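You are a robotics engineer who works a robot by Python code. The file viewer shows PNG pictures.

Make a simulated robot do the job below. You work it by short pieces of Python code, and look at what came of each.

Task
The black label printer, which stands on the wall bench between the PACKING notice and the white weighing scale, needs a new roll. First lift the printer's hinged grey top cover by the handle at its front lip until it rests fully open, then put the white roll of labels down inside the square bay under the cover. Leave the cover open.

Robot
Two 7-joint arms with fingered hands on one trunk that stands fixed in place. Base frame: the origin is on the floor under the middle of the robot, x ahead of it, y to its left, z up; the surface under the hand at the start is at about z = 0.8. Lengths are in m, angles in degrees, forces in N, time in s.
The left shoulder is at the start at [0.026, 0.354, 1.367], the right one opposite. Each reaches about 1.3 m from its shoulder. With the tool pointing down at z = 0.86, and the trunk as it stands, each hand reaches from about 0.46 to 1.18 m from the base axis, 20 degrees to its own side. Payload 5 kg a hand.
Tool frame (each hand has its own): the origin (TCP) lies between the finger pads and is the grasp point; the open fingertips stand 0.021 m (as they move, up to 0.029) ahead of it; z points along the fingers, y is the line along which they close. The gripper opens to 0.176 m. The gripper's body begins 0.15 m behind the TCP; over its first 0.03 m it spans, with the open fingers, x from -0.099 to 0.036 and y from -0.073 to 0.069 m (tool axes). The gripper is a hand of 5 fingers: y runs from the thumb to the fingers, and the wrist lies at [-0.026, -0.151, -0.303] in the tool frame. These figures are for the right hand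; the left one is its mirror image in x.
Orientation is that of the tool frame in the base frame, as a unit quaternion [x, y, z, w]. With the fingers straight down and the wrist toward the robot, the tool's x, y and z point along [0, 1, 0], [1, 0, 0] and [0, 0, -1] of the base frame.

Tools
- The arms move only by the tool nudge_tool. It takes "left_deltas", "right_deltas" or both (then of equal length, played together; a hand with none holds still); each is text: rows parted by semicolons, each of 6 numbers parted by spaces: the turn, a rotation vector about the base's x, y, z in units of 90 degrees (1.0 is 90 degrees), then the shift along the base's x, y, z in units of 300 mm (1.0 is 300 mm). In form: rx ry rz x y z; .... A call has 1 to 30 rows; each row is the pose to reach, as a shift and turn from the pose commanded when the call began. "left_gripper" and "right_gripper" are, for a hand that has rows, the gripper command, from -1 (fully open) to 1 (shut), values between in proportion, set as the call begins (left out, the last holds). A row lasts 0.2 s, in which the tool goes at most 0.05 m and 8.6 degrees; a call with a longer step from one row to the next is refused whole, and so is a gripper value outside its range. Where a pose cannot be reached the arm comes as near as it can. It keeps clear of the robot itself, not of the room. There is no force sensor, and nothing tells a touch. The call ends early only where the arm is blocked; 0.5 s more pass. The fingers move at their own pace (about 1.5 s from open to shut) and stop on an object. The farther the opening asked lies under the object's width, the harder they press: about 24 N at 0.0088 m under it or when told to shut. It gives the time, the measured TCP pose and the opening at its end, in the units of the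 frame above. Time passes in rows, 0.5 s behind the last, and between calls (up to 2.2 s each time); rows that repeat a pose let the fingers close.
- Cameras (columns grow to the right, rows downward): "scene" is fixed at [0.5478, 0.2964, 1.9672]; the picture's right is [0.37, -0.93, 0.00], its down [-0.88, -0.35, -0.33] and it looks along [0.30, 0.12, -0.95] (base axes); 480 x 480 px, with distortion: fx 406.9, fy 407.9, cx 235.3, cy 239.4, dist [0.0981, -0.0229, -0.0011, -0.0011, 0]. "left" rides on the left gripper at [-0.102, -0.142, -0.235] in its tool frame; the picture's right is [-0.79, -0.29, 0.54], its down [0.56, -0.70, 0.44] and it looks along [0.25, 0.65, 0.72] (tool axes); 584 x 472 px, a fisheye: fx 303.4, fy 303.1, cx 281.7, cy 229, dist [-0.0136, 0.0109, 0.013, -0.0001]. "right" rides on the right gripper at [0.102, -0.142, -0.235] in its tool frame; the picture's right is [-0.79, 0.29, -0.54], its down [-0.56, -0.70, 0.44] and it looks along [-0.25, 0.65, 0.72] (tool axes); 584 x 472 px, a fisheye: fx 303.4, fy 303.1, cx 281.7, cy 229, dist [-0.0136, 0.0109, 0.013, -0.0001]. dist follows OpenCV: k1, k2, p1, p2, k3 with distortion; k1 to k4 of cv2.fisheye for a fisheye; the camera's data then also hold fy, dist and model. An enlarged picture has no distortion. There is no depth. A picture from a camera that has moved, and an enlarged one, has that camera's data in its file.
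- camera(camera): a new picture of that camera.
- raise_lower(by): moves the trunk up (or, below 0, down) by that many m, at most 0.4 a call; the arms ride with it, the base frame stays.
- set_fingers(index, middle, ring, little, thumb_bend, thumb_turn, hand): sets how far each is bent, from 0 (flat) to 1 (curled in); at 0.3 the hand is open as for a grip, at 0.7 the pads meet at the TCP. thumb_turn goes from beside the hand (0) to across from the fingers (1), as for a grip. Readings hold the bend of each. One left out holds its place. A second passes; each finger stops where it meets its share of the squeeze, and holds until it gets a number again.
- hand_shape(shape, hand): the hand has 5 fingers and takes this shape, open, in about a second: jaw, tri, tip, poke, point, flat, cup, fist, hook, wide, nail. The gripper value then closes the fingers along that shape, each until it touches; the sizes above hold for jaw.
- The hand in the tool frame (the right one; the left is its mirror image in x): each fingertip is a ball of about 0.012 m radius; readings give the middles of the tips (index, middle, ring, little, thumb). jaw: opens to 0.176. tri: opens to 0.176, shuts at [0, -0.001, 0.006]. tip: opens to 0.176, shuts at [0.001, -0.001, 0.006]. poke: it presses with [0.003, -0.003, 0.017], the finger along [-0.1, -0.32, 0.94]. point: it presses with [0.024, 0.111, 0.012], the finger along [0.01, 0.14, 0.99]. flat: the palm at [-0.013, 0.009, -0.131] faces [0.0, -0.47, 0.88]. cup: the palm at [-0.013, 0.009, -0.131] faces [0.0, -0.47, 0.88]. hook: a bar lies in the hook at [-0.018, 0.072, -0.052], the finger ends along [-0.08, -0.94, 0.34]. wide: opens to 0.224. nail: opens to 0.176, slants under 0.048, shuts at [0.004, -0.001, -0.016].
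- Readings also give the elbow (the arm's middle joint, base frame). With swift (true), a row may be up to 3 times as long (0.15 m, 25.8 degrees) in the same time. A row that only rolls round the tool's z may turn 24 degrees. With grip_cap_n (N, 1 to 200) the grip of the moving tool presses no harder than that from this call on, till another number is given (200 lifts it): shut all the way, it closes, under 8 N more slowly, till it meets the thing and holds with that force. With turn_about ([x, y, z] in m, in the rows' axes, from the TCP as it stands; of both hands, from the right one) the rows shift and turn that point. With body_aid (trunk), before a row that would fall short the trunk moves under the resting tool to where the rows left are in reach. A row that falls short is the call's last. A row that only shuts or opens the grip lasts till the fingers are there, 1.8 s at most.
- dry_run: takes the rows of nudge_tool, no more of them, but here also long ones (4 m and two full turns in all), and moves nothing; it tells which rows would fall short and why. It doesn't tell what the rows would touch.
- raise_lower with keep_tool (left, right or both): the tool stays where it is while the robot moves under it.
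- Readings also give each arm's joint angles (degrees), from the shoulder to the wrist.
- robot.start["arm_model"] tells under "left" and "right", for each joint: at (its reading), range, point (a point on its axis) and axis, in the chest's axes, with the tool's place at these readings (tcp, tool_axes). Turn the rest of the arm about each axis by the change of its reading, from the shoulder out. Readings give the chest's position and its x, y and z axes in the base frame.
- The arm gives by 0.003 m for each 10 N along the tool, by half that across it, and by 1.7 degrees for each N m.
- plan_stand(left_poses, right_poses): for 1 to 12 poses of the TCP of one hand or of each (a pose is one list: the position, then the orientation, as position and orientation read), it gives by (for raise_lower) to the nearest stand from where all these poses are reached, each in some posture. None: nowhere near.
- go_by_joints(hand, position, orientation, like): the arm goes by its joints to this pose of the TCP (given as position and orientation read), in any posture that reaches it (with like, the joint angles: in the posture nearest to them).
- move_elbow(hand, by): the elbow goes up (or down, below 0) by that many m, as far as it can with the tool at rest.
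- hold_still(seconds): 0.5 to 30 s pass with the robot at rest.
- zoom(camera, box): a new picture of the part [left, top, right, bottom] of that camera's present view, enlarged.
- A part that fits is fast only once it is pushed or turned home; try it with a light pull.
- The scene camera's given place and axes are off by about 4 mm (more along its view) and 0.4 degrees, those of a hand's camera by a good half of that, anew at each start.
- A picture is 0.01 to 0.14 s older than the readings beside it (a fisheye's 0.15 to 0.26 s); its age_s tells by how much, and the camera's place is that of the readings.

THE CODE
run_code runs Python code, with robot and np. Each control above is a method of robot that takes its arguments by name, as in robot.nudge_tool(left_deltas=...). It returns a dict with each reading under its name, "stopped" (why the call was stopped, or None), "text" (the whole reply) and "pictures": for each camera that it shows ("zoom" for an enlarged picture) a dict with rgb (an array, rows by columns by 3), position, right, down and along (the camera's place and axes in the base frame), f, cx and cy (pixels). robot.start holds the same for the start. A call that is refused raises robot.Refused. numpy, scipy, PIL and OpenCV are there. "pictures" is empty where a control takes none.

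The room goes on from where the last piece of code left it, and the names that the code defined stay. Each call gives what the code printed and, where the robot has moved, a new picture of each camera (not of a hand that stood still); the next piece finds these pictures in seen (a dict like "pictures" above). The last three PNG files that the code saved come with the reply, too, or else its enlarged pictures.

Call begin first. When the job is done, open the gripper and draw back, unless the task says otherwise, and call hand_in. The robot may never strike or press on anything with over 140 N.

Request:
begin()

```text
The code runs in /workdir/runs/start0.
time: 0.0
left_position: [0.6469, 0.6611, 1.3096]
left_orientation: [0.707, 0.707, 0.0, -0.003]
left_width: 0.1758
left_shape: jaw
left_bend: [0.3, 0.3, 0.3, 0.3, 0.3, 0.97]
left_fingertips: [[-0.0107, 0.0998, 0.0062], [0.0195, 0.0998, 0.0069], [0.0484, 0.1012, 0.0002], [0.0754, 0.0979, -0.032], [0.0, -0.1008, 0.0047]]
left_joint angles: [51.8, 68.5, -6.0, 110.2, 72.3, -104.0, 21.3]
left_elbow: [0.1922, 0.8162, 1.2769]
right_position: [0.7617, 0.0584, 1.2755]
right_orientation: [0.707, 0.708, 0.0, -0.001]
right_width: 0.1757
right_shape: jaw
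right_bend: [0.3, 0.3, 0.3, 0.3, 0.3, 0.97]
right_fingertips: [[0.0105, 0.0999, 0.0058], [-0.0189, 0.1001, 0.0067], [-0.0482, 0.1008, 0.0003], [-0.0751, 0.0978, -0.0324], [-0.0002, -0.101, 0.0032]]
right_joint angles: [83.7, 2.2, -54.3, 92.7, 40.2, -114.9, 63.6]
right_elbow: [0.5254, -0.3432, 1.3211]
trunk travel left (down, up): [-0.525, 0.276]
chest position: [0.0258, 0.0005, 1.3672]
chest axes: [[0.9993, 0.0003, -0.0373], [-0.0003, 1.0, -0.0002], [0.0373, 0.0002, 0.9993]]
at 0 s; pictures: scene, right, left
```

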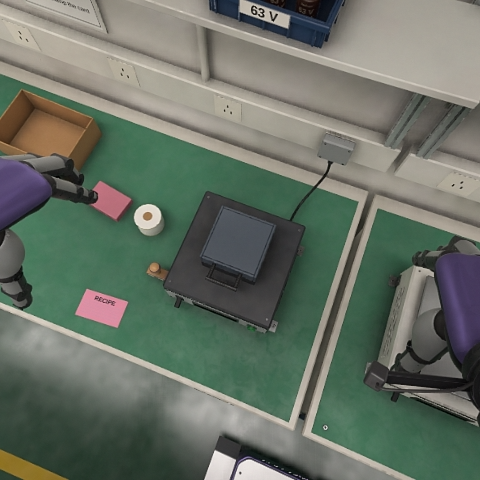

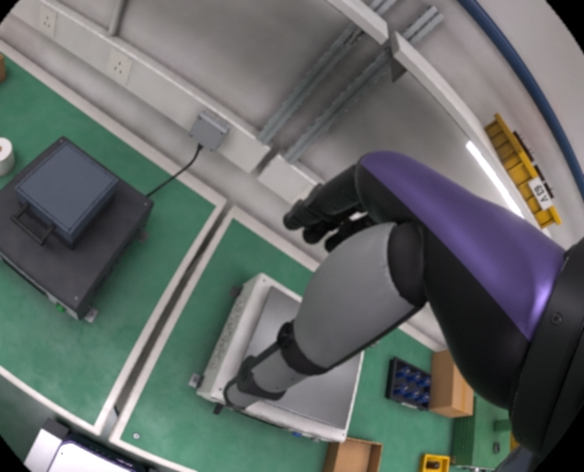

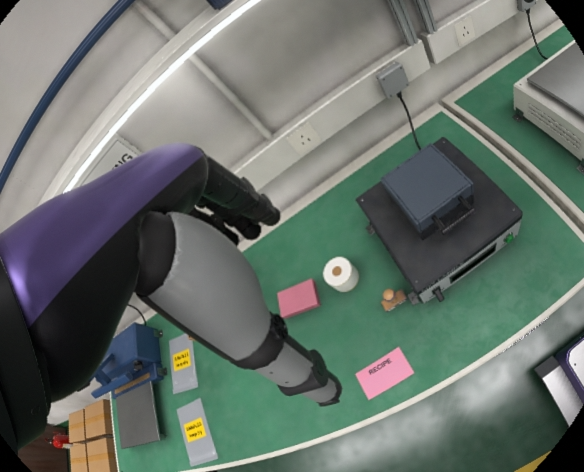

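```python
import numpy as np, cv2
from PIL import Image
print(robot.start.keys())
for k,v in robot.start['pictures'].items():
    print(k,{a:(b if a!='rgb' else b.shape) for a,b in v.items()})
print(robot.start['arm_model'])
z1=robot.zoom(camera='scene',box=[140,170,320,350])
Image.fromarray(z1['pictures']['zoom']['rgb']).save('z1.png')
z2=robot.zoom(camera='left',box=[340,120,540,320])
Image.fromarray(z2['pictures']['zoom']['rgb']).save('z2.png')
z3=robot.zoom(camera='right',box=[0,130,190,330])
Image.fromarray(z3['pictures']['zoom']['rgb']).save('z3.png')
for z in (z1,z2,z3):
    print({a:(b if a!='rgb' else b.shape) for a,b in z['pictures']['zoom'].items()})
```

```text
dict_keys(['stopped', 'text', 'time', 'left_position', 'left_orientation', 'left_width', 'left_shape', 'left_bend', 'left_fingertips', 'left_joint angles', 'left_elbow', 'right_position', 'right_orientation', 'right_width', 'right_shape', 'right_bend', 'right_fingertips', 'right_joint angles', 'right_elbow', 'trunk travel left (down, up)', 'chest position', 'chest axes', 'pictures', 'arm_model'])
scene {'position': array([0.5478, 0.2964, 1.9672]), 'right': array([ 0.3692, -0.9293,  0.    ]), 'down': array([-0.8788, -0.3492, -0.3251]), 'along': array([ 0.3021,  0.12  , -0.9457]), 'f': 406.9, 'cx': 235.3, 'cy': 239.4, 'fy': 407.9, 'dist': array([ 0.0981, -0.0229, -0.0011, -0.0011,  0.    ]), 'model': 'radial', 'age_s': 0.123, 'rgb': (480, 480, 3)}
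right {'position': array([0.6195, 0.1599, 1.5091]), 'right': array([ 0.2864, -0.7908,  0.541 ]), 'down': array([-0.7019, -0.5576, -0.4433]), 'along': array([ 0.6521, -0.2528, -0.7148]), 'f': 303.4, 'cx': 281.7, 'cy': 229.0, 'fy': 303.1, 'dist': array([-0.0136,  0.0109,  0.013 , -0.0001]), 'model': 'fisheye', 'age_s': 0.226, 'rgb': (472, 584, 3)}
left {'position': array([0.5051, 0.556 , 1.5441]), 'right': array([-0.2888, -0.7884, -0.5432]), 'down': array([-0.703 ,  0.5598, -0.4388]), 'along': array([ 0.65  ,  0.2552, -0.7159]), 'f': 303.4, 'cx': 281.7, 'cy': 229.0, 'fy': 303.1, 'dist': array([-0.0136,  0.0109,  0.013 , -0.0001]), 'model': 'fisheye', 'age_s': 0.239, 'rgb': (472, 584, 3)}
{'left': {'at': [51.76, 68.51, -5.96, 110.15, 72.33, -104.0, 21.3], 'range': [[-66.0, 170.0], [-23.0, 147.0], [-147.0, 147.0], [2.0, 144.0], [-164.0, 164.0], [-115.0, 115.0], [-172.0, 172.0]], 'point': [[0.0003, 0.2681, 0.0001], [0.0002, 0.3539, 0.0001], [0.0438, 0.4932, -0.0332], [0.1705, 0.817, -0.084], [0.2686, 0.7961, 0.0301], [0.4375, 0.6844, 0.2692], [0.4728, 0.6846, 0.227]], 'axis': [[0.0, -1.0, -0.0002], [0.6076, -0.0001, 0.7943], [-0.2909, -0.9306, 0.2224], [0.6721, -0.3642, -0.6448], [-0.539, 0.3564, -0.7632], [-0.2798, -0.9304, -0.2369], [-0.6405, -0.0029, 0.768]], 'slides': [False, False, False, False, False, False, False], 'tcp': [0.603, 0.6593, -0.0258], 'tool_axes': [[0.0009, 1.0, 0.0045], [0.9988, -0.0011, 0.0493], [0.0493, 0.0045, -0.9988]]}, 'right': {'at': [83.72, 2.19, -54.28, 92.71, 40.21, -114.91, 63.56], 'range': [[-66.0, 170.0], [-23.0, 147.0], [-147.0, 147.0], [2.0, 144.0], [-164.0, 164.0], [-115.0, 115.0], [-172.0, 172.0]], 'point': [[0.0003, -0.2686, 0.0], [0.0003, -0.3544, 0.0], [0.1492, -0.3601, -0.0143], [0.5, -0.3436, -0.0262], [0.5425, -0.2239, 0.0572], [0.5548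, 0.0306, 0.2396], [0.5901, 0.0306, 0.1975]], 'axis': [[0.0, -1.0, -0.0002], [-0.095, 0.0002, -0.9955], [0.9948, -0.0381, -0.095], [0.055, -0.5836, 0.8102], [0.0392, 0.812, 0.5823], [0.6861, -0.4456, 0.5751], [0.6424, -0.0001, -0.7664]], 'slides': [False, False, False, False, False, False, False], 'tcp': [0.721, 0.0568, -0.0548], 'tool_axes': [[0.0004, 1.0, 0.0002], [0.9987, -0.0004, 0.0518], [0.0518, 0.0002, -0.9987]]}}
{'position': array([0.5478, 0.2964, 1.9672]), 'right': array([ 0.3692, -0.9293,  0.    ]), 'down': array([-0.8788, -0.3492, -0.3251]), 'along': array([ 0.3021,  0.12  , -0.9457]), 'f': 1090.8, 'cx': 253.7, 'cy': 185.3, 'age_s': 0.123, 'rgb': (480, 480, 3)}
{'position': array([0.5051, 0.556 , 1.5441]), 'right': array([-0.2888, -0.7884, -0.5432]), 'down': array([-0.703 ,  0.5598, -0.4388]), 'along': array([ 0.65  ,  0.2552, -0.7159]), 'f': 574.8, 'cx': -112.2, 'cy': 318.4, 'age_s': 0.239, 'rgb': (584, 584, 3)}
{'position': array([0.6195, 0.1599, 1.5091]), 'right': array([ 0.2864, -0.7908,  0.541 ]), 'down': array([-0.7019, -0.5576, -0.4433]), 'along': array([ 0.6521, -0.2528, -0.7148]), 'f': 537.9, 'cx': 751.8, 'cy': 288.9, 'age_s': 0.226, 'rgb': (584, 584, 3)}
at 0 s; pictures: z1.png, z2.png, z3.png
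```

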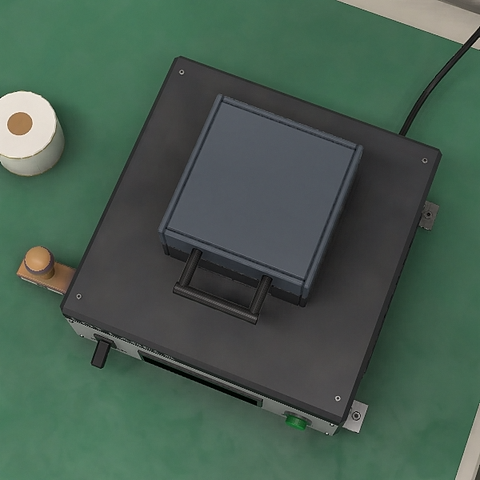

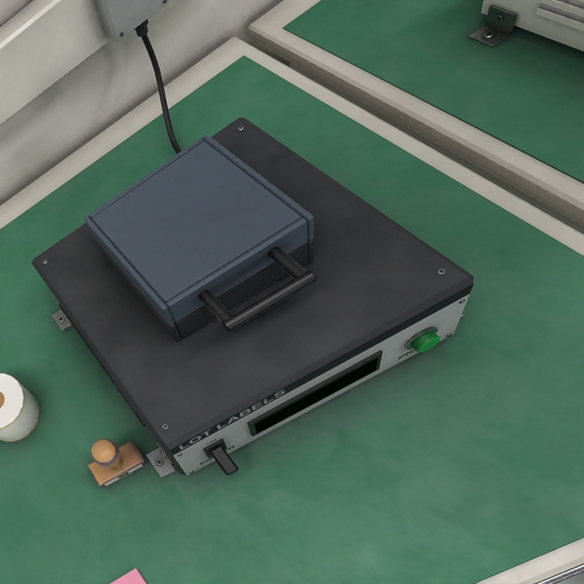

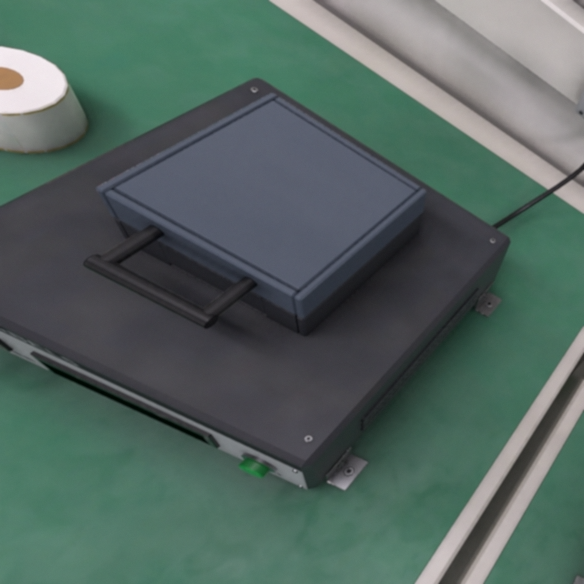

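```python
from scipy.spatial.transform import Rotation as R
np.set_printoptions(precision=4,suppress=True)
def ray(p,uv):
    u,v=uv
    fy=p.get('fy',p['f'])
    m=p.get('model')
    if m is None:
        x,y=(u-p['cx'])/p['f'],(v-p['cy'])/fy
    else:
        K=np.array([[p['f'],0,p['cx']],[0,fy,p['cy']],[0,0,1]])
        pt=np.array([[[u,v]]],float)
        if m=='fisheye': x,y=cv2.fisheye.undistortPoints(pt,K,np.array(p['dist'],float))[0,0]
        else: x,y=cv2.undistortPoints(pt,K,np.array(p['dist'],float))[0,0]
    d=x*np.array(p['right'])+y*np.array(p['down'])+np.array(p['along'])
    return np.array(p['position']),d/np.linalg.norm(d)
def tri(obs):
    A=np.zeros((3,3));b=np.zeros(3);rs=[]
    for p,uv in obs:
        o,d=ray(p,uv);M=np.eye(3)-np.outer(d,d);A+=M;b+=M@o;rs.append((o,d))
    X=np.linalg.solve(A,b)
    return X,np.array([np.linalg.norm(np.cross(X-o,d)) for o,d in rs])
def onz(p,uv,z):
    o,d=ray(p,uv);return o+d*(z-o[2])/d[2]
def proj(p,X):
    X=np.array(X,float)-np.array(p['position'])
    c=np.array([X@np.array(p['right']),X@np.array(p['down']),X@np.array(p['along'])])
    fy=p.get('fy',p['f']);m=p.get('model')
    if m is None: return np.array([p['cx']+p['f']*c[0]/c[2],p['cy']+fy*c[1]/c[2]])
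    K=np.array([[p['f'],0,p['cx']],[0,fy,p['cy']],[0,0,1]])
    if m=='fisheye': return cv2.fisheye.projectPoints(c.reshape(1,1,3),np.zeros(3),np.zeros(3),K,np.array(p['dist'],float))[0][0,0]
    return cv2.projectPoints(c.reshape(1,1,3),np.zeros(3),np.zeros(3),K,np.array(p['dist'],float))[0][0,0]
A,B,C=[z['pictures']['zoom'] for z in (z1,z2,z3)]
pts={'screw_bl':[(181,72),(44,261),(254,90)],
'screw_br':[(425,160),(241,128),(492,240)],
'screw_fr':[(337,398),(442,271),(308,438)],
'screw_fl':[(79,296),(165,427),None],
'cov_bl':[(221,96),(87,218),(277,93)],
'cov_br':[(362,147),(208,137),(426,190)],
'cov_fr':[(309,286),(313,216),(300,296)],
'cov_fl':[(160,231),(166,307),(99,189)],
'bar_l':[(175,288),(225,326),(88,262)],
'bar_r':[(257,320),(316,277),(213,321)],
'post_l':[(196,252),(206,295),(158,231)],
'post_r':[(267,279),(275,253),(251,283)],
'bay_fr_bot':[(303,307),(311,262),(304,335)],
'bay_fl_bot':[(165,254),(180,341),None],
'foot_fr':[(356,415),None,(348,470)],
'foot_br':[(428,213),None,(489,303)],
'button':[(295,424),(428,342),(252,469)],
'roll':[(19,124),None,(5,78)],
}
for k,v in pts.items():
    print(k,*tri([(p,uv) for p,uv in zip((A,B,C),v) if uv]))
z4=robot.zoom(camera='scene',box=[110,180,190,260])
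Image.fromarray(z4['pictures']['zoom']['rgb']).save('z1.png')
z5=robot.zoom(camera='left',box=[295,230,395,330])
Image.fromarray(z5['pictures']['zoom']['rgb']).save('z2.png')
z6=robot.zoom(camera='left',box=[375,135,485,245])
Image.fromarray(z6['pictures']['zoom']['rgb']).save('z3.png')
```

```text
screw_bl [0.9749 0.5425 0.9315] [0.008  0.0081 0.0054]
screw_br [0.9737 0.2749 0.934 ] [0.0067 0.0063 0.0045]
screw_fr [0.7183 0.2742 0.9292] [0.0074 0.006  0.0037]
screw_fl [0.7117 0.5421 0.9514] [0.0053 0.0053]
cov_bl [0.9348 0.4792 1.0079] [0.0078 0.0052 0.0051]
cov_br [0.934  0.3353 1.0075] [0.0065 0.004  0.0047]
cov_fr [0.7895 0.335  1.0082] [0.0061 0.0047 0.0032]
cov_fl [0.7882 0.4795 1.0076] [0.007  0.0061 0.0038]
bar_l [0.7469 0.449  0.9926] [0.0068 0.0075 0.0035]
bar_r [0.7472 0.3672 0.9914] [0.0071 0.0039 0.0041]
post_l [0.7864 0.443  0.9908] [0.0077 0.0054 0.0043]
post_r [0.7866 0.3732 0.9897] [0.007  0.0056 0.0038]
bay_fr_bot [0.7892 0.3363 0.9273] [0.0076 0.0066 0.0036]
bay_fl_bot [0.7785 0.4812 0.9552] [0.0046 0.0046]
foot_fr [0.7306 0.2484 0.7766] [0.0047 0.0047]
foot_br [0.9637 0.2474 0.8089] [0.0056 0.0056]
button [0.6896 0.3029 0.8639] [0.0079 0.0064 0.0036]
roll [0.8834 0.7051 0.8476] [0.0071 0.0071]
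at 0 s; pictures: z1.png, z2.png, z3.png
```

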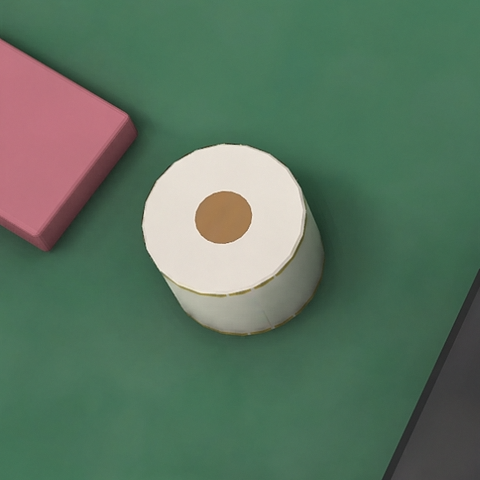

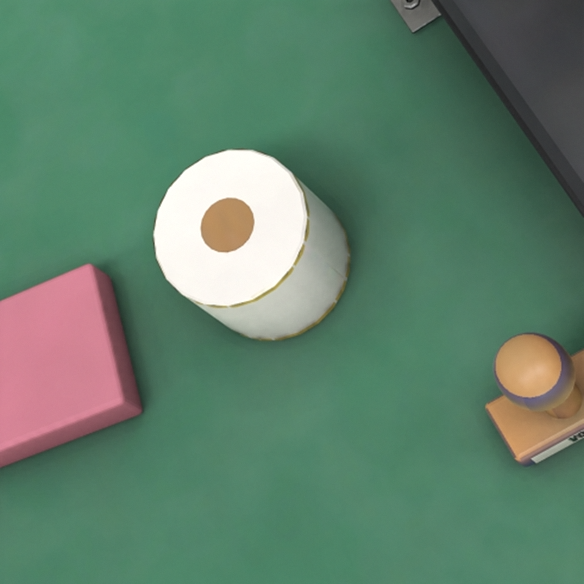

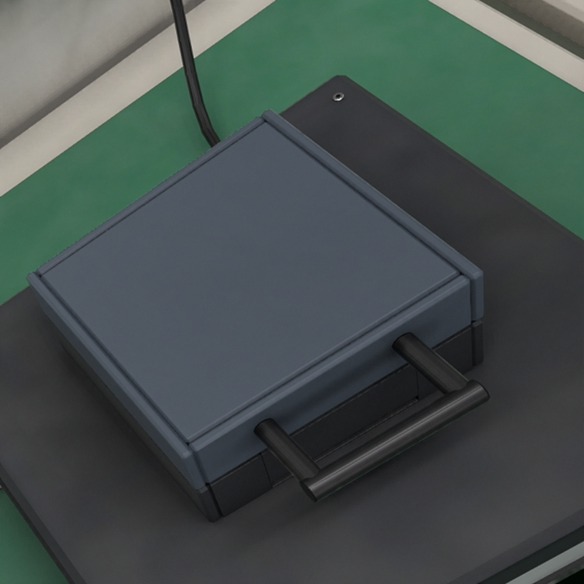

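```python
S0,L0,R0=[robot.start['pictures'][k] for k in('scene','left','right')]
D,E,F=[z['pictures']['zoom'] for z in (z4,z5,z6)]
print('roll top',tri([(D,(223.5,217)),(E,(228,225)),(C,(5,78))]))
for uv in [(142,217),(305,217),(223,144),(223,294)]: print(onz(D,uv,0.86))
def up(p,name,s=2):
    im=Image.fromarray(p['rgb']);im.resize((im.width*s,im.height*s),Image.LANCZOS).save(name)
up(S0,'a.png');up(R0,'b.png');up(L0,'c.png')
```

```text
roll top (array([0.8832, 0.6998, 0.8597]), array([0.0096, 0.007 , 0.0053]))
[0.8588 0.7381 0.86  ]
[0.888  0.6645 0.86  ]
[0.9083 0.7183 0.86  ]
[0.8372 0.6842 0.86  ]
at 0 s; pictures: a.png, b.png, c.png
```

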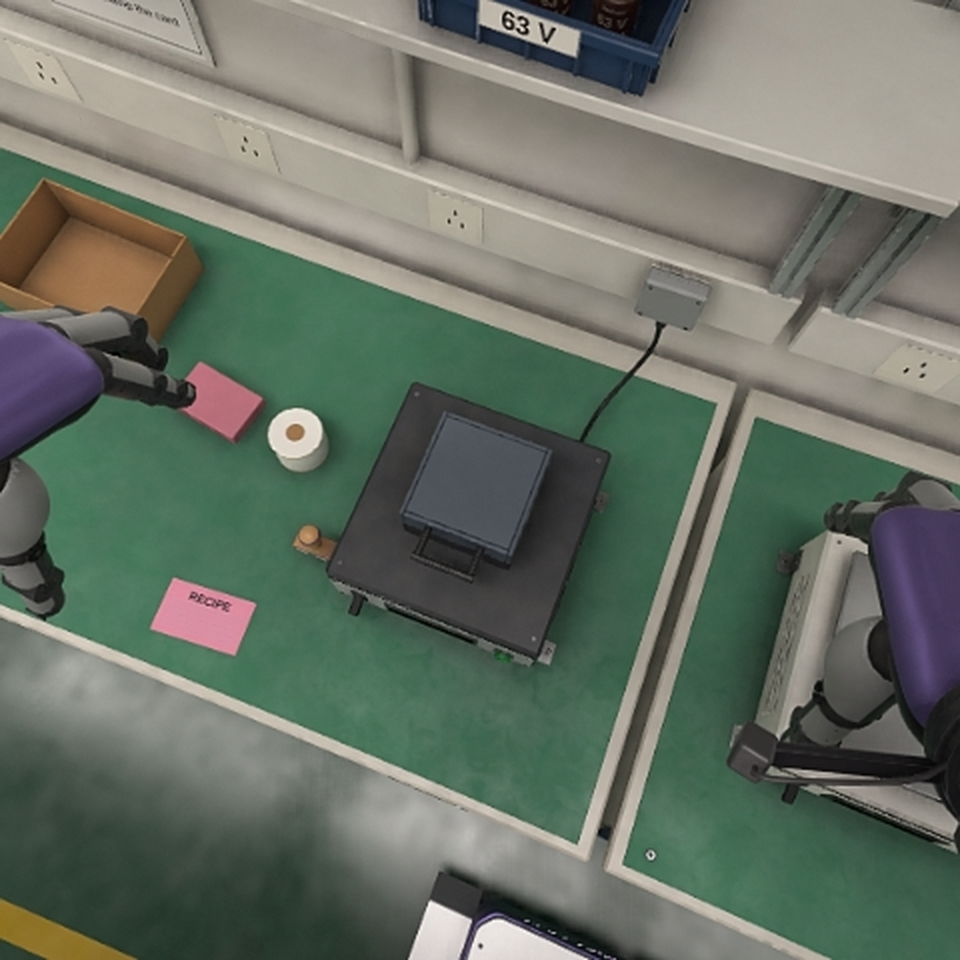

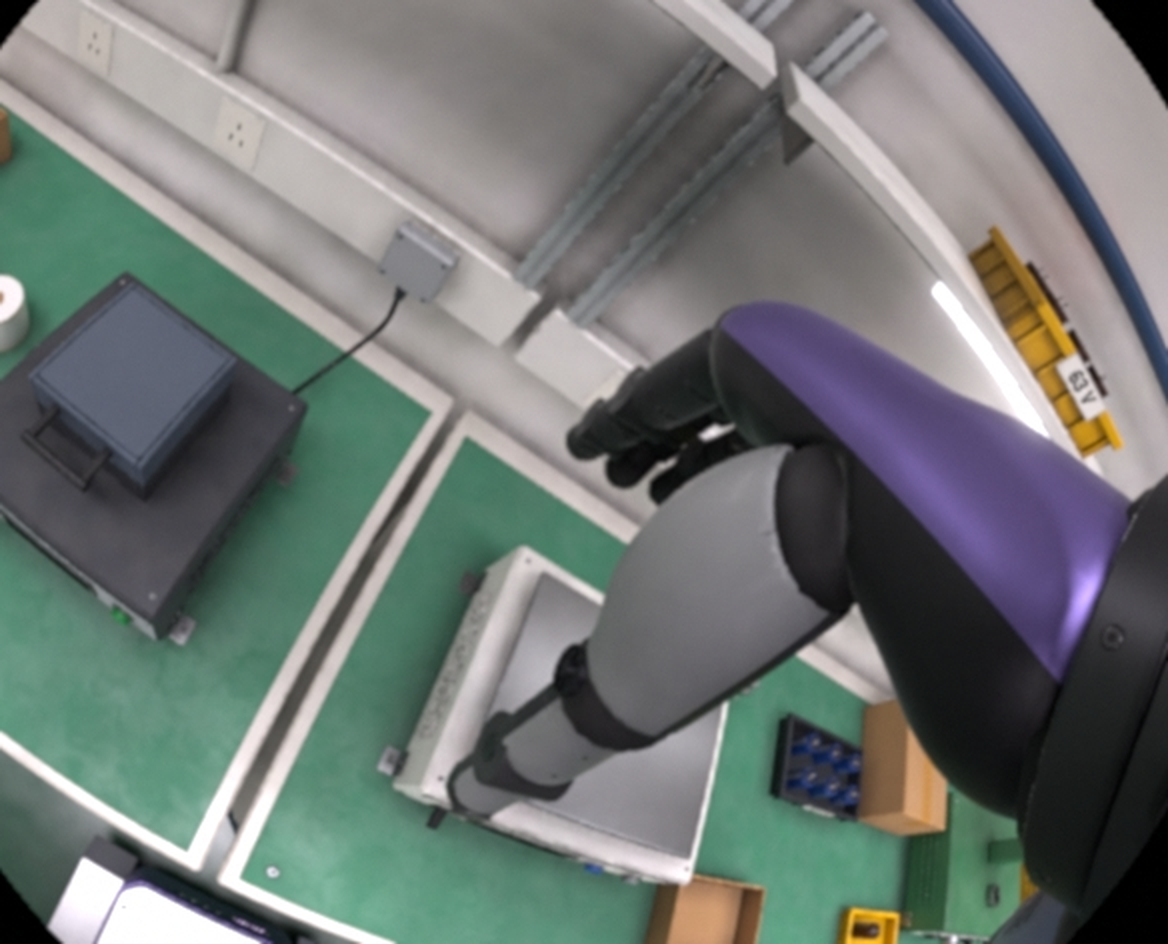

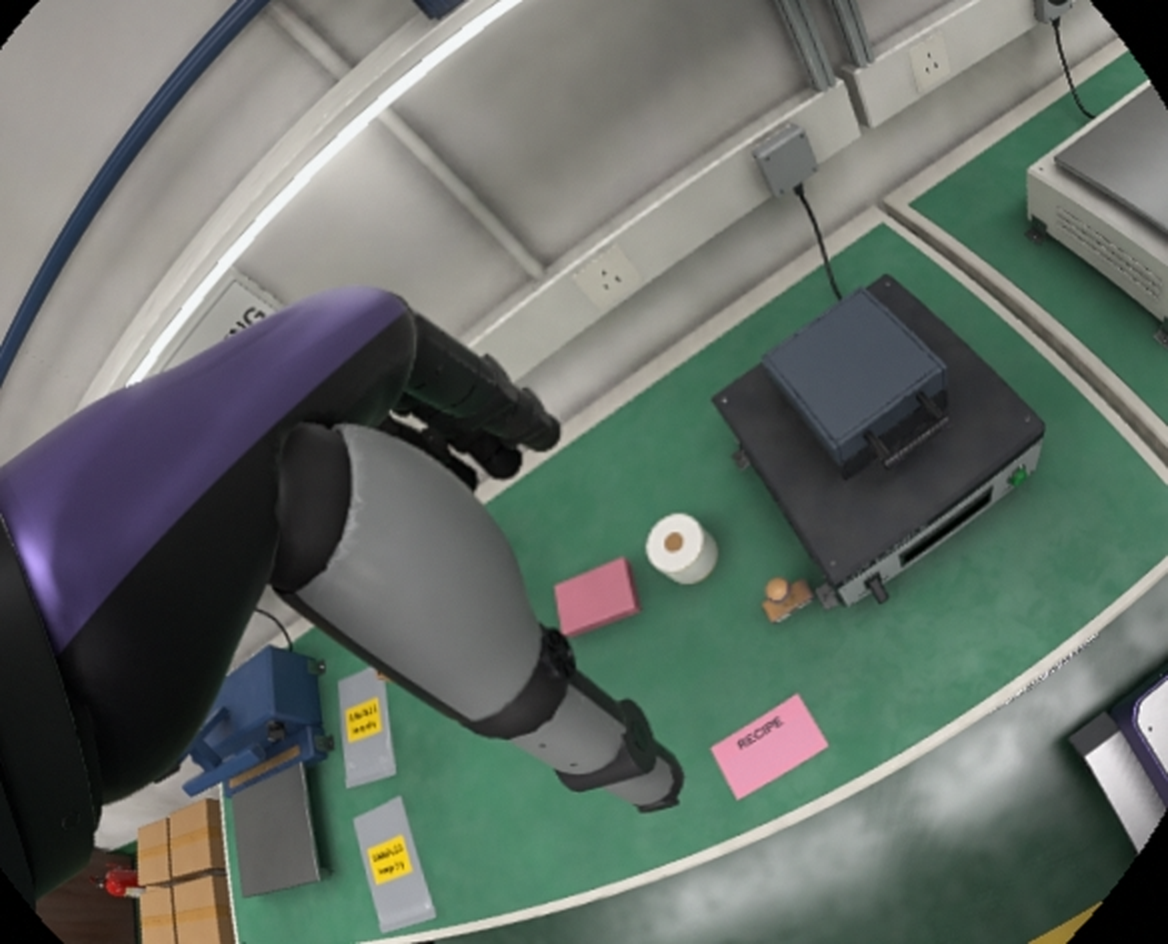

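```python
print('shelf corner',tri([(S0,(477,102)),(R0,(386,23))]))
print('bench back corner',tri([(S0,(369,191)),(R0,(226,200)),(L0,(438,103))]))
print('bench front corner',tri([(S0,(294,429)),(R0,(99,435))]))
print('box',tri([(S0,(336,150)),(R0,(208,132)),(L0,(393,81))]))
state=dict(robot.start)
cmd={}
def upd(r):
    for k,v in r.items():
        if k!='pictures': state[k]=v
    return r
def pose(h): return np.array(state[h+'_position'],float),R.from_quat(state[h+'_orientation'])
for h in('left','right'): cmd[h]=pose(h)
def rows_for(h,wps,step=0.04,ang=7.0):
    p0,r0=cmd[h];pp,rp=p0,r0;out=[]
    for p,r in wps:
        p=np.array(p,float)
        rv=(r*rp.inv()).as_rotvec()
        n=int(max(1,np.ceil(np.linalg.norm(p-pp)/step),np.ceil(np.degrees(np.linalg.norm(rv))/ang)))
        for i in range(1,n+1):
            out.append((pp+(p-pp)*i/n,R.from_rotvec(rv*i/n)*rp))
        pp,rp=p,r
    return out
def fmt(base,poses):
    p0,r0=base
    return '; '.join(' '.join('%.5f'%x for x in np.r_[(r*r0.inv()).as_rotvec()/(np.pi/2),(p-p0)/0.3]) for p,r in poses)
def move(h,wps,step=0.04,ang=7.0,grip=None,**kw):
    ps=rows_for(h,wps,step,ang)
    for i in range(0,len(ps),30):
        ch=ps[i:i+30]
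        a={h+'_deltas':fmt(cmd[h],ch)}
        if grip is not None: a[h+'_gripper']=grip
        r=upd(robot.nudge_tool(**a,**kw))
        pm,rm=pose(h)
        e=pm-ch[-1][0];ea=np.degrees((rm*ch[-1][1].inv()).magnitude())
        if r['stopped']:
            print('STOPPED',r['stopped']);print(r['text']);cmd[h]=(pm,rm);return r
        cmd[h]=ch[-1]
    print(h,'at',pm,'err',e,'ang %.1f'%ea,'w',state[h+'_width'],'elbow',state[h+'_elbow'],'j',state[h+'_joint angles'])
    return r
def dry(h,wps,step=0.08,ang=14):
    ps=rows_for(h,wps,step,ang)
    r=robot.dry_run(**{h+'_deltas':fmt(cmd[h],ps[:30])});print(len(ps),r['text']);return r
def ori(pitch,yaw=0,roll=0):
    # pitch: fingers below the horizontal (90 = straight down); yaw about base z; roll about tool z
    a=np.radians(pitch)
    z=np.array([np.cos(a),0,-np.sin(a)]);y=np.array([np.sin(a),0,np.cos(a)]);x=np.cross(y,z)
    return R.from_euler('z',yaw,degrees=True)*R.from_matrix(np.c_[x,y,z])*R.from_euler('z',roll,degrees=True)
print(ori(90).as_quat())
r=upd(robot.hand_shape(shape='tip',hand='left'));print(r['text'])
r=move('left',[cmd['left']],grip=0.6);print(r['text'])
```

```text
shelf corner (array([1.0102, 0.1247, 1.4802]), array([0.0016, 0.0016]))
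bench back corner (array([1.2185, 0.1166, 0.8154]), array([0.0037, 0.0027, 0.0045]))
bench front corner (array([0.4955, 0.1045, 0.7428]), array([0.0007, 0.0007]))
box (array([1.1846, 0.2613, 1.0223]), array([0.006 , 0.0046, 0.0074]))
[0.7071 0.7071 0.     0.    ]
time: 0.9
left_position: [0.6453, 0.6585, 1.309]
left_orientation: [0.707, 0.708, 0.0, -0.004]
left_width: 0.1685
left_shape: tip
left_bend: [0.3, 0.9, 0.92, 0.93, 0.31, 0.97]
left_fingertips: [[-0.0002, 0.1, 0.0053], [0.0157, -0.0061, -0.0754], [0.0444, -0.0135, -0.0884], [0.0637, -0.0167, -0.1002], [0.0, -0.1008, 0.0047]]
left_joint angles: [52.2, 68.5, -6.4, 110.3, 72.2, -104.2, 21.5]
left_elbow: [0.1947, 0.8179, 1.2769]
right_position: [0.7626, 0.0559, 1.2723]
right_orientation: [0.707, 0.708, 0.0, -0.001]
right_width: 0.1757
right_shape: jaw
right_bend: [0.3, 0.3, 0.3, 0.3, 0.3, 0.97]
right_fingertips: [[0.0105, 0.0999, 0.0058], [-0.0189, 0.1001, 0.0067], [-0.0482, 0.1008, 0.0003], [-0.0751, 0.0978, -0.0324], [-0.0002, -0.101, 0.0032]]
right_joint angles: [83.7, 2.2, -54.2, 92.7, 40.3, -114.9, 63.5]
right_elbow: [0.5228, -0.3431, 1.3208]
trunk travel left (down, up): [-0.525, 0.276]
chest position: [0.0255, 0.0004, 1.3672]
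chest axes: [[0.9993, 0.0003, -0.0371], [-0.0003, 1.0, -0.0001], [0.0371, 0.0001, 0.9993]]
left at [0.6432 0.6597 1.3104] err [-0.0037 -0.0014  0.0008] ang 0.2 w 0.0358 elbow [0.1914, 0.8178, 1.2779] j [51.8, 68.7, -6.0, 110.4, 72.5, -104.0, 21.5]
time: 4.5
left_position: [0.6432, 0.6597, 1.3104]
left_orientation: [0.708, 0.706, 0.001, -0.003]
left_width: 0.0358
left_shape: tip
left_bend: [0.62, 0.93, 0.95, 0.96, 0.62, 1.0]
left_fingertips: [[-0.0003, 0.0297, 0.0072], [0.0148, -0.0057, -0.0822], [0.0427, -0.0131, -0.0973], [0.0641, -0.0132, -0.1084], [-0.0004, -0.0312, 0.0051]]
left_joint angles: [51.8, 68.7, -6.0, 110.4, 72.5, -104.0, 21.5]
left_elbow: [0.1914, 0.8178, 1.2779]
right_position: [0.7626, 0.0559, 1.2723]
right_orientation: [0.707, 0.708, 0.0, -0.001]
right_width: 0.1757
right_shape: jaw
right_bend: [0.3, 0.3, 0.3, 0.3, 0.3, 0.97]
right_fingertips: [[0.0105, 0.0999, 0.0058], [-0.0189, 0.1001, 0.0067], [-0.0482, 0.1008, 0.0003], [-0.0751, 0.0978, -0.0324], [-0.0002, -0.101, 0.0032]]
right_joint angles: [83.7, 2.2, -54.2, 92.7, 40.3, -114.9, 63.5]
right_elbow: [0.5228, -0.3431, 1.3208]
left joints allow a turn about the tool's z of: [100.0, -50.0]
trunk travel left (down, up): [-0.525, 0.276]
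chest position: [0.0254, 0.0005, 1.3672]
chest axes: [[0.9993, 0.0003, -0.0371], [-0.0003, 1.0, -0.0002], [0.0371, 0.0002, 0.9993]]
at 5 s; pictures: scene, left
```

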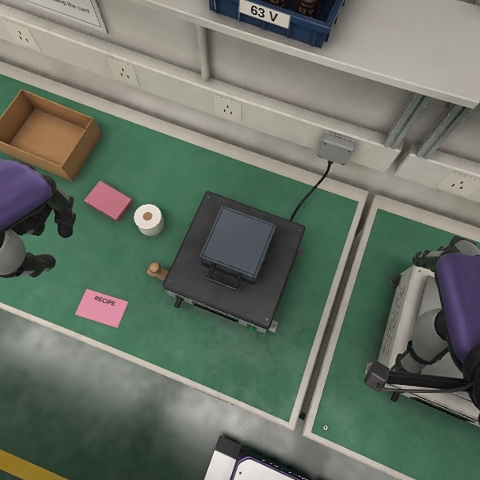

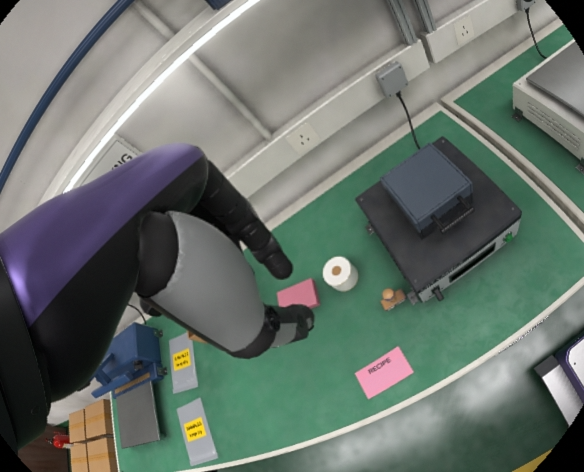

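```python
H=np.array([0.934,0.408,0.975]);bar0=np.array([0.747,0.408,0.991])
def arc(th,H=H,b=bar0): return H+R.from_euler('y',th,degrees=True).apply(b-H)
for th in (0,30,60,90,105,115): print(th,arc(th))
wps=[([0.65,0.45,1.15],ori(45)),(bar0,ori(40))]+[(arc(t),ori(40+t*0.35)) for t in range(10,111,10)]
dry('left',wps)
dry('right',[([0.80,0.10,1.20],ori(50,70))])
dry('right',[([0.85,0.12,1.15],ori(35,80))])
```

```text
0 [0.747 0.408 0.991]
30 [0.7801 0.408  1.0824]
60 [0.8544 0.408  1.1449]
90 [0.95  0.408 1.162]
105 [0.9979 0.408  1.1515]
115 [1.0275 0.408  1.1377]
18 left hand would fall short: row 4, 5 (row 4: joint 4 at its end (1 is at the shoulder); short by 0.066 m and 12.0 degrees; another posture of the arm reaches the last pose; with body_aid the robot looks for a place from which the rows are in reach)
left fingertips at the last pose, as now bent (base frame): [[1.04, 0.406, 1.144], [0.988, 0.421, 1.224], [0.978, 0.449, 1.238], [0.975, 0.47, 1.248], [0.981, 0.406, 1.134]]
6 every row is in reach
right fingertips at the last pose, as now bent (base frame): [[0.816, 0.177, 1.259], [0.845, 0.168, 1.259], [0.871, 0.154, 1.265], [0.888, 0.123, 1.287], [0.773, 0.028, 1.131]]
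7 every row is in reach
right fingertips at the last pose, as now bent (base frame): [[0.849, 0.181, 1.228], [0.879, 0.177, 1.227], [0.907, 0.166, 1.232], [0.928, 0.134, 1.248], [0.839, 0.065, 1.064]]
at 5 s; pictures: scene
```

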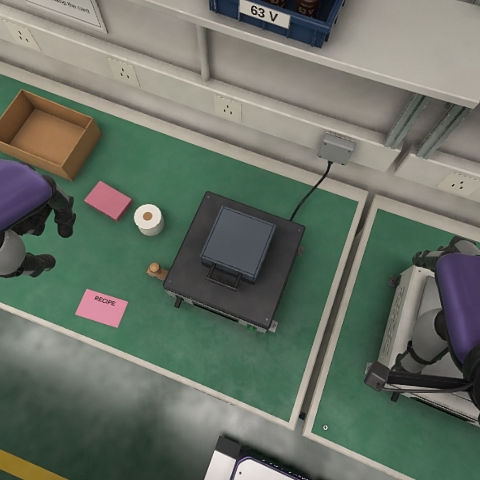

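```python
views=[]
def snap(cam,box=None,name=None):
    r=robot.camera(camera=cam) if box is None else robot.zoom(camera=cam,box=[int(b) for b in box])
    upd({k:v for k,v in r.items() if k.startswith(('left_','right_'))})
    p=dict(r['pictures'][cam if box is None else 'zoom']);p['cam']=cam;p['i']=len(views)
    if cam!='scene': p['tcp']=pose(cam)
    views.append(p)
    if name: Image.fromarray(p['rgb']).save(name)
    return p
move('right',[([0.82,0.10,1.22],ori(50,60))])
```

```text
right at [0.8187 0.0981 1.2192] err [-0.0013 -0.0019 -0.0008] ang 0.2 w 0.1758 elbow [0.4476, -0.5538, 1.193] j [66.3, 27.0, -57.2, 101.9, 62.8, -36.5, 6.9]
at 8 s; pictures: scene, right
```

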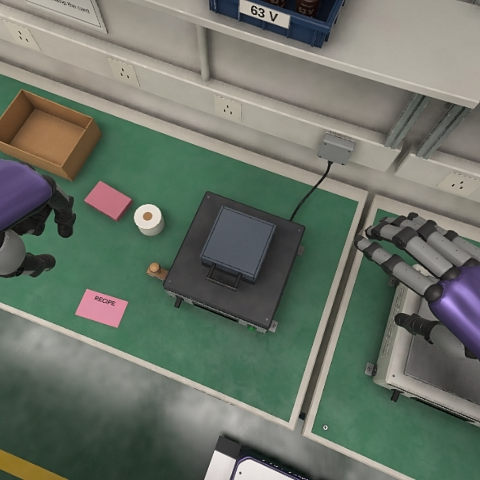

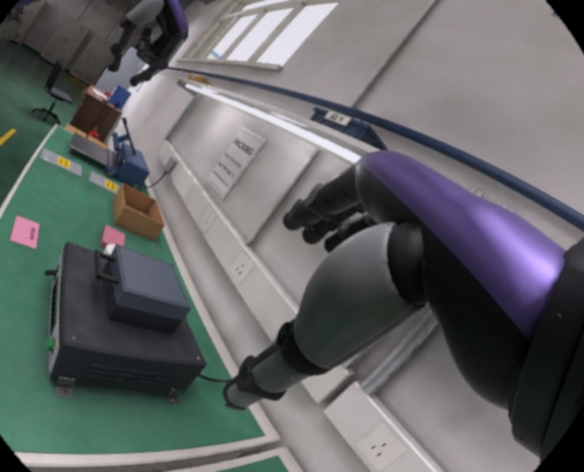

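```python
V1=snap('right',[30,225,220,415],'a.png')
dry('left',[([0.74,0.50,1.18],ori(60))])
move('left',[([0.74,0.50,1.18],ori(60))])
```

```text
3 every row is in reach
left fingertips at the last pose, as now bent (base frame): [[0.766, 0.498, 1.188], [0.691, 0.513, 1.248], [0.677, 0.541, 1.257], [0.671, 0.562, 1.266], [0.713, 0.498, 1.16]]
left at [0.7353 0.4979 1.1818] err [-0.0047 -0.0021  0.0018] ang 0.4 w 0.0358 elbow [0.1307, 0.7903, 1.1456] j [18.3, 61.0, -2.9, 134.4, 32.9, -69.0, 42.3]
at 10 s; pictures: scene, left, a.png
```

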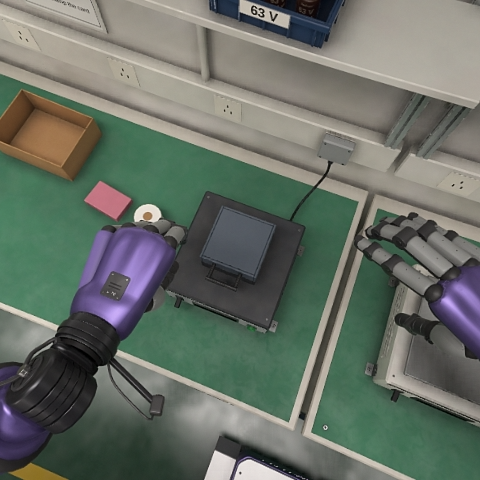

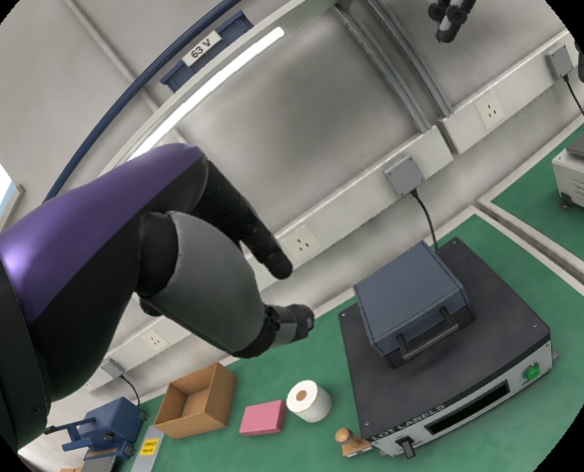

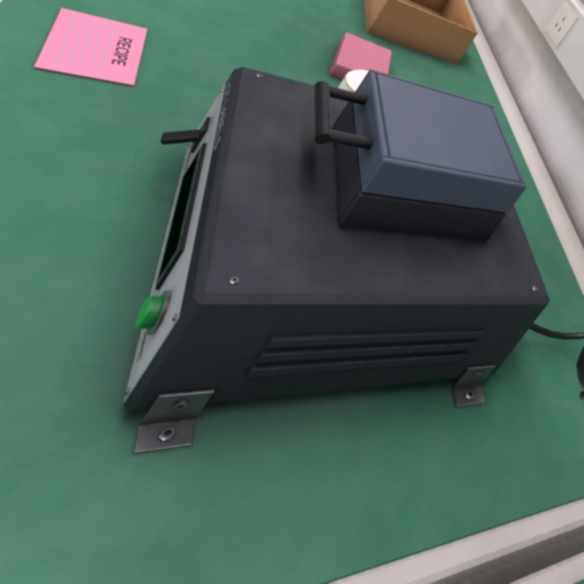

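```python
V2=snap('left',[330,225,565,460],'a.png')
V3=snap('right',[85,235,200,350],'b.png')
V4=snap('scene',[190,200,290,300],'c.png')
```

```text
at 10 s; pictures: a.png, b.png, c.png
```

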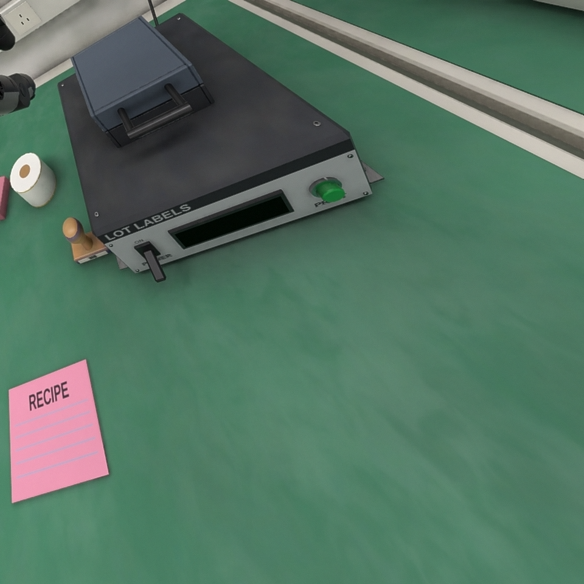

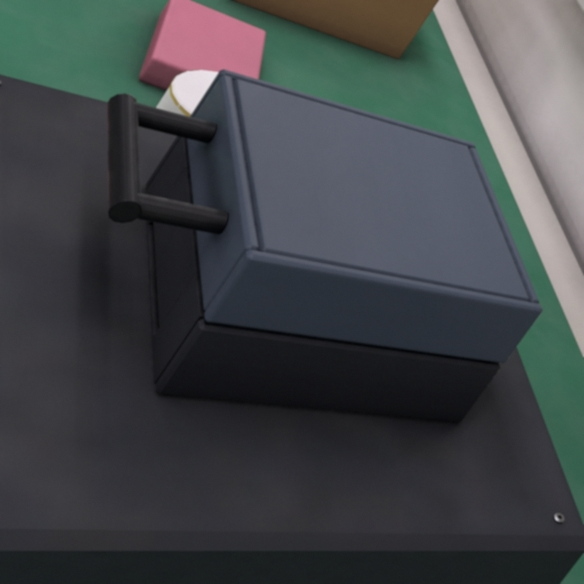

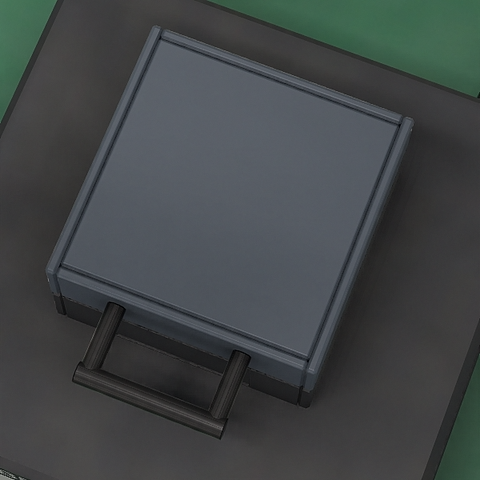

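```python
from scipy.optimize import least_squares
for p,c,g in ((A,'scene','s'),(D,'scene','s'),(V4,'scene','s'),(S0,'scene','s'),(B,'left','l0'),(E,'left','l0'),(F,'left','l0'),(L0,'left','l0'),(C,'right','r0'),(R0,'right','r0'),(V1,'right','r1'),(V3,'right','r1'),(V2,'left','l1')):
    p['cam']=c;p['grp']=g
def refine(p,uv,r=5):
    g=p['rgb'].astype(float).mean(2);u,v=int(round(uv[0])),int(round(uv[1]))
    w=g[v-r:v+r+1,u-r:u+r+1];w=np.clip(w-np.median(w)-8,0,None)
    yy,xx=np.mgrid[-r:r+1,-r:r+1]
    if w.sum()==0: return uv
    w=np.minimum(w,30)
    return (u+(w*xx).sum()/w.sum(),v+(w*yy).sum()/w.sum())
OBS={
'screw_bl':[(A,(181,72)),(B,(44,261)),(C,(254,90)),(V2,(63,85))],
'screw_br':[(A,(425,160)),(B,(241,128)),(C,(492,240)),(V1,(534,288)),(V2,(179,18)),(V3,(559,517)),(F,(338,97))],
'screw_fr':[(A,(337,398)),(B,(442,271)),(C,(308,438)),(V1,(234,280)),(V2,(317,124))],
'screw_fl':[(A,(79,296)),(B,(165,427)),(V1,(259,75)),(V2,(97,213))],
}
for k in OBS:
    OBS[k]=[(p,refine(p,uv,4 if p is not V3 and p is not F else 6)) for p,uv in OBS[k]]
    print(k,[np.round(uv,1) for p,uv in OBS[k]])
OBS.update({
'cov_bl':[(V4,(158,26)),(F,(28,275)),(C,(277,93)),(V3,(473,146))],
'cov_br':[(V4,(412,119)),(F,(268,111)),(C,(426,190)),(V3,(540,306))],
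'cov_fr':[(V4,(316,373)),(F,(483,273)),(C,(300,298)),(V3,(248,253))],
'cov_fl':[(V4,(47,270)),(F,(191,456)),(C,(98,189)),(V3,(222,71))],
'bar_r':[(V4,(224,429)),(V3,(124,211)),(F,(483,389))],
'bar_l':[(V4,(76,372)),(F,(309,493)),(V3,(122,101))],
'seam_fr':[(V3,(203,321)),(F,(483,320)),(V4,(313,391))],
'seam_br':[(V3,(501,363)),(C,(422,213))],
'bay_fr':[(V3,(158,393)),(F,(482,361)),(V4,(308,407)),(C,(304,335))],
'roll':[(D,(223.5,217)),(E,(228,225)),(C,(5,78)),(V2,(25,171))],
'foot_fr':[(A,(356,415)),(C,(348,470)),(V1,(166,434))],
'foot_br':[(A,(428,213)),(C,(489,303)),(V1,(469,396))],
'card_tr':[(S0,(128,300)),(L0,(398.5,347.5)),(V2,(86,360)),(V1,(134,85))],
'card_br':[(S0,(118,327)),(L0,(414,372)),(V2,(108.5,475)),(V1,(35,67))],
'card_bl':[(S0,(75.5,314)),(L0,(369,399)),(V2,(12,502)),(V1,(62,8))],
'card_tl':[(S0,(87,289)),(L0,(355.5,374.5)),(V2,(9,390)),(V1,(147,27))],
})
CAL={c:np.zeros(6) for c in('scene','left','right')};GRP={}
def corr(p,cal=None,grp=None):
    cal=CAL if cal is None else cal;grp=GRP if grp is None else grp
    M=np.c_[p['right'],p['down'],p['along']];c=cal[p['cam']]
    q=dict(p);pos=np.array(p['position'])+M@c[3:];M=M@R.from_rotvec(c[:3]).as_matrix()
    g=grp.get(p.get('grp'))
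    if g is not None: pos=pos+g[3:];M=R.from_rotvec(g[:3]).as_matrix()@M
    q['position']=pos;q['right'],q['down'],q['along']=M.T
    return q
def bundle():
    names=list(OBS);gs=sorted({p['grp'] for k in OBS for p,_ in OBS[k] if p['cam']!='scene'});cams=['scene','left','right']
    X0=np.array([tri(OBS[k])[0] for k in names])
    loc=[]
    for i,k in enumerate(names):
        for p,uv in OBS[k]:
            o,d=ray(p,uv);M=np.c_[p['right'],p['down'],p['along']]
            loc.append((i,p,o,M,M.T@d))
    def un(x):
        return {c:x[6*i:6*i+6] for i,c in enumerate(cams)},{g:x[18+6*i:24+6*i] for i,g in enumerate(gs)},x[18+6*len(gs):].reshape(-1,3)
    def res(x):
        cal,grp,X=un(x);out=[]
        Rc={c:R.from_rotvec(cal[c][:3]).as_matrix() for c in cal};Rg={g:R.from_rotvec(grp[g][:3]).as_matrix() for g in grp}
        for i,p,o,M,dl in loc:
            c=p['cam'];o2=o+M@cal[c][3:];d=M@Rc[c]@dl
            if c!='scene': o2=o2+grp[p['grp']][3:];d=Rg[p['grp']]@d
            out.append(np.cross(X[i]-o2,d)/0.001)
        for c in cams:
            s=1 if c=='scene' else 0.6
            out.append(cal[c][:3]/np.radians(0.4*s));out.append(cal[c][3:]/(0.004*s))
        for g in gs: out.append(grp[g][:3]/np.radians(0.15));out.append(grp[g][3:]/0.0015)
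        return np.concatenate(out)
    s=least_squares(res,np.r_[np.zeros(18+6*len(gs)),X0.ravel()],loss='soft_l1',f_scale=1.5,x_scale=0.003)
    cal,grp,X=un(s.x);CAL.update(cal);GRP.update(grp)
    for c in cams: print(c,np.degrees(cal[c][:3]),cal[c][3:])
    for g in gs: print(g,np.degrees(grp[g][:3]),grp[g][3:])
    P={}
    for k in names:
        P[k],e=tri([(corr(p),uv) for p,uv in OBS[k]]);print(k,P[k],np.round(e*1000,1))
    return P
P=bundle()
```

```text
screw_bl [array([181.1,  71.8]), array([ 44.6, 261.5]), array([253.6,  89.8]), array([61.6, 84. ])]
screw_br [array([424.1, 160.2]), array([240.6, 128.1]), array([492. , 240.7]), array([533.9, 287.9]), array([178. ,  17.7]), array([557.3, 517.4]), array([338.2,  96.9])]
screw_fr [array([337.3, 398.1]), array([441.1, 271.3]), array([307.8, 438.1]), array([232. , 281.3]), array([316.5, 123.5])]
screw_fl [array([ 78.2, 295.9]), array([164.8, 426.2]), array([258.5,  74.7]), array([ 96.1, 213.8])]
scene [0.3561 0.2166 0.0543] [ 0.0016 -0.0012 -0.0006]
left [-0.0762  0.1737  0.0048] [0.0015 0.0005 0.0011]
right [ 0.1701 -0.1063 -0.0189] [-0.0003 -0.0011 -0.0004]
l0 [-0.0214  0.07   -0.0313] [-0.0001 -0.     -0.0001]
l1 [-0.0199 -0.0092  0.0101] [ 0.0003 -0.0002 -0.0004]
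r0 [ 0.0238 -0.002   0.0304] [-0.0001 -0.0003  0.0006]
r1 [ 0.0167 -0.0138  0.0303] [-0.0004  0.0006 -0.0001]
screw_bl [0.9771 0.542  0.9321] [0.4 0.4 1.3 0.6]
screw_br [0.9784 0.2742 0.9299] [0.5 0.5 0.4 0.3 0.3 0.3 0.2]
screw_fr [0.7208 0.2739 0.9273] [0.4 1.1 0.2 0.5 0.5]
screw_fl [0.7207 0.5426 0.929 ] [0.5 0.7 0.6 0.2]
cov_bl [0.9392 0.4803 1.0064] [0.5 0.3 1.  0.6]
cov_br [0.9375 0.3353 1.0081] [0.5 0.6 0.7 0.7]
cov_fr [0.7906 0.3343 1.0075] [0.5 0.4 0.3 0.4]
cov_fl [0.7903 0.4799 1.0067] [1.6 1.3 0.9 1. ]
bar_r [0.7501 0.3669 0.9927] [0.6 0.3 0.5]
bar_l [0.7499 0.4487 0.9931] [0.1 0.3 0.5]
seam_fr [0.7906 0.3343 0.969 ] [0.6 0.9 0.9]
seam_br [0.9362 0.3333 0.9712] [0.4 0.4]
bay_fr [0.7916 0.3348 0.9285] [0.9 0.1 0.5 1. ]
roll [0.8847 0.6984 0.862 ] [1.2 0.2 0.7 0.3]
foot_fr [0.7315 0.2475 0.806 ] [0.2 0.4 0.1]
foot_br [0.9717 0.248  0.8051] [0.3 0.5 0.2]
card_tr [0.645  0.6583 0.8028] [2.7 1.7 1.1 0.5]
card_br [0.5697 0.6507 0.8047] [0.6 1.  1.5 0.3]
card_bl [0.5606 0.7753 0.8064] [0.5 0.8 0.5 0.4]
card_tl [0.634  0.7802 0.8084] [0.8 1.3 0.9 0.6]
at 10 s; pictures: none, as the robot has not moved
```

```python
H=np.array([0.937,0.408,0.970]);bar0=np.array([0.750,0.408,0.993])
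def arc(th): return H+R.from_euler('y',th,degrees=True).apply(bar0-H)
for p0,k in((25,0.65),(30,0.6)):
    zt=ori(p0).apply([0,0,1])
    wps=[([0.72,0.42,1.08],ori(40)),(bar0-0.05*zt,ori(p0)),(bar0,ori(p0))]+[(arc(t),ori(p0+t*k)) for t in range(10,111,10)]
    dry('left',wps)
```

```text
16 every row is in reach
left fingertips at the last pose, as now bent (base frame): [[1.048, 0.406, 1.128], [1.023, 0.421, 1.22], [1.018, 0.449, 1.236], [1.018, 0.47, 1.247], [0.988, 0.406, 1.136]]
15 every row is in reach
left fingertips at the last pose, as now bent (base frame): [[1.048, 0.406, 1.128], [1.022, 0.421, 1.22], [1.017, 0.449, 1.236], [1.017, 0.47, 1.247], [0.988, 0.406, 1.136]]
at 10 s; pictures: scene
```

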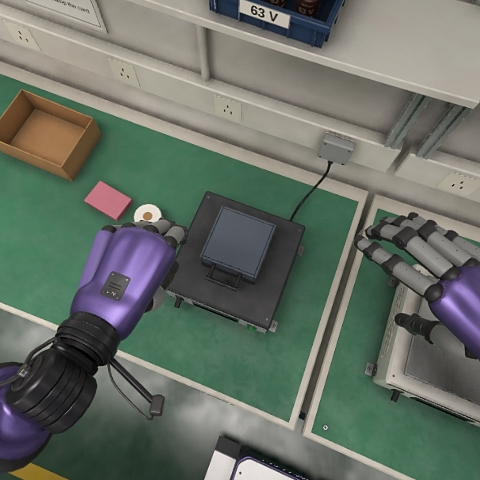

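```python
p0=25;zt=ori(p0).apply([0,0,1])
OFF=np.array([0.003,0.0015,-0.001])  # readings averaged this much short of my own bookkeeping
move('left',[([0.72,0.42,1.08],ori(40)),(bar0-0.055*zt+OFF,ori(p0))],step=0.03,ang=5)
V5=snap('right',[40,215,170,345],'a.png')
V6=snap('left',[240,220,400,380],'b.png')
```

```text
left at [0.6995 0.4076 1.0151] err [-0.0037 -0.0019 -0.0001] ang 0.6 w 0.0358 elbow [-0.1003, 0.479, 0.9011] j [-18.1, 14.6, 2.5, 128.0, -43.2, -8.4, 56.4]
at 12 s; pictures: scene, left, a.png, b.png
```

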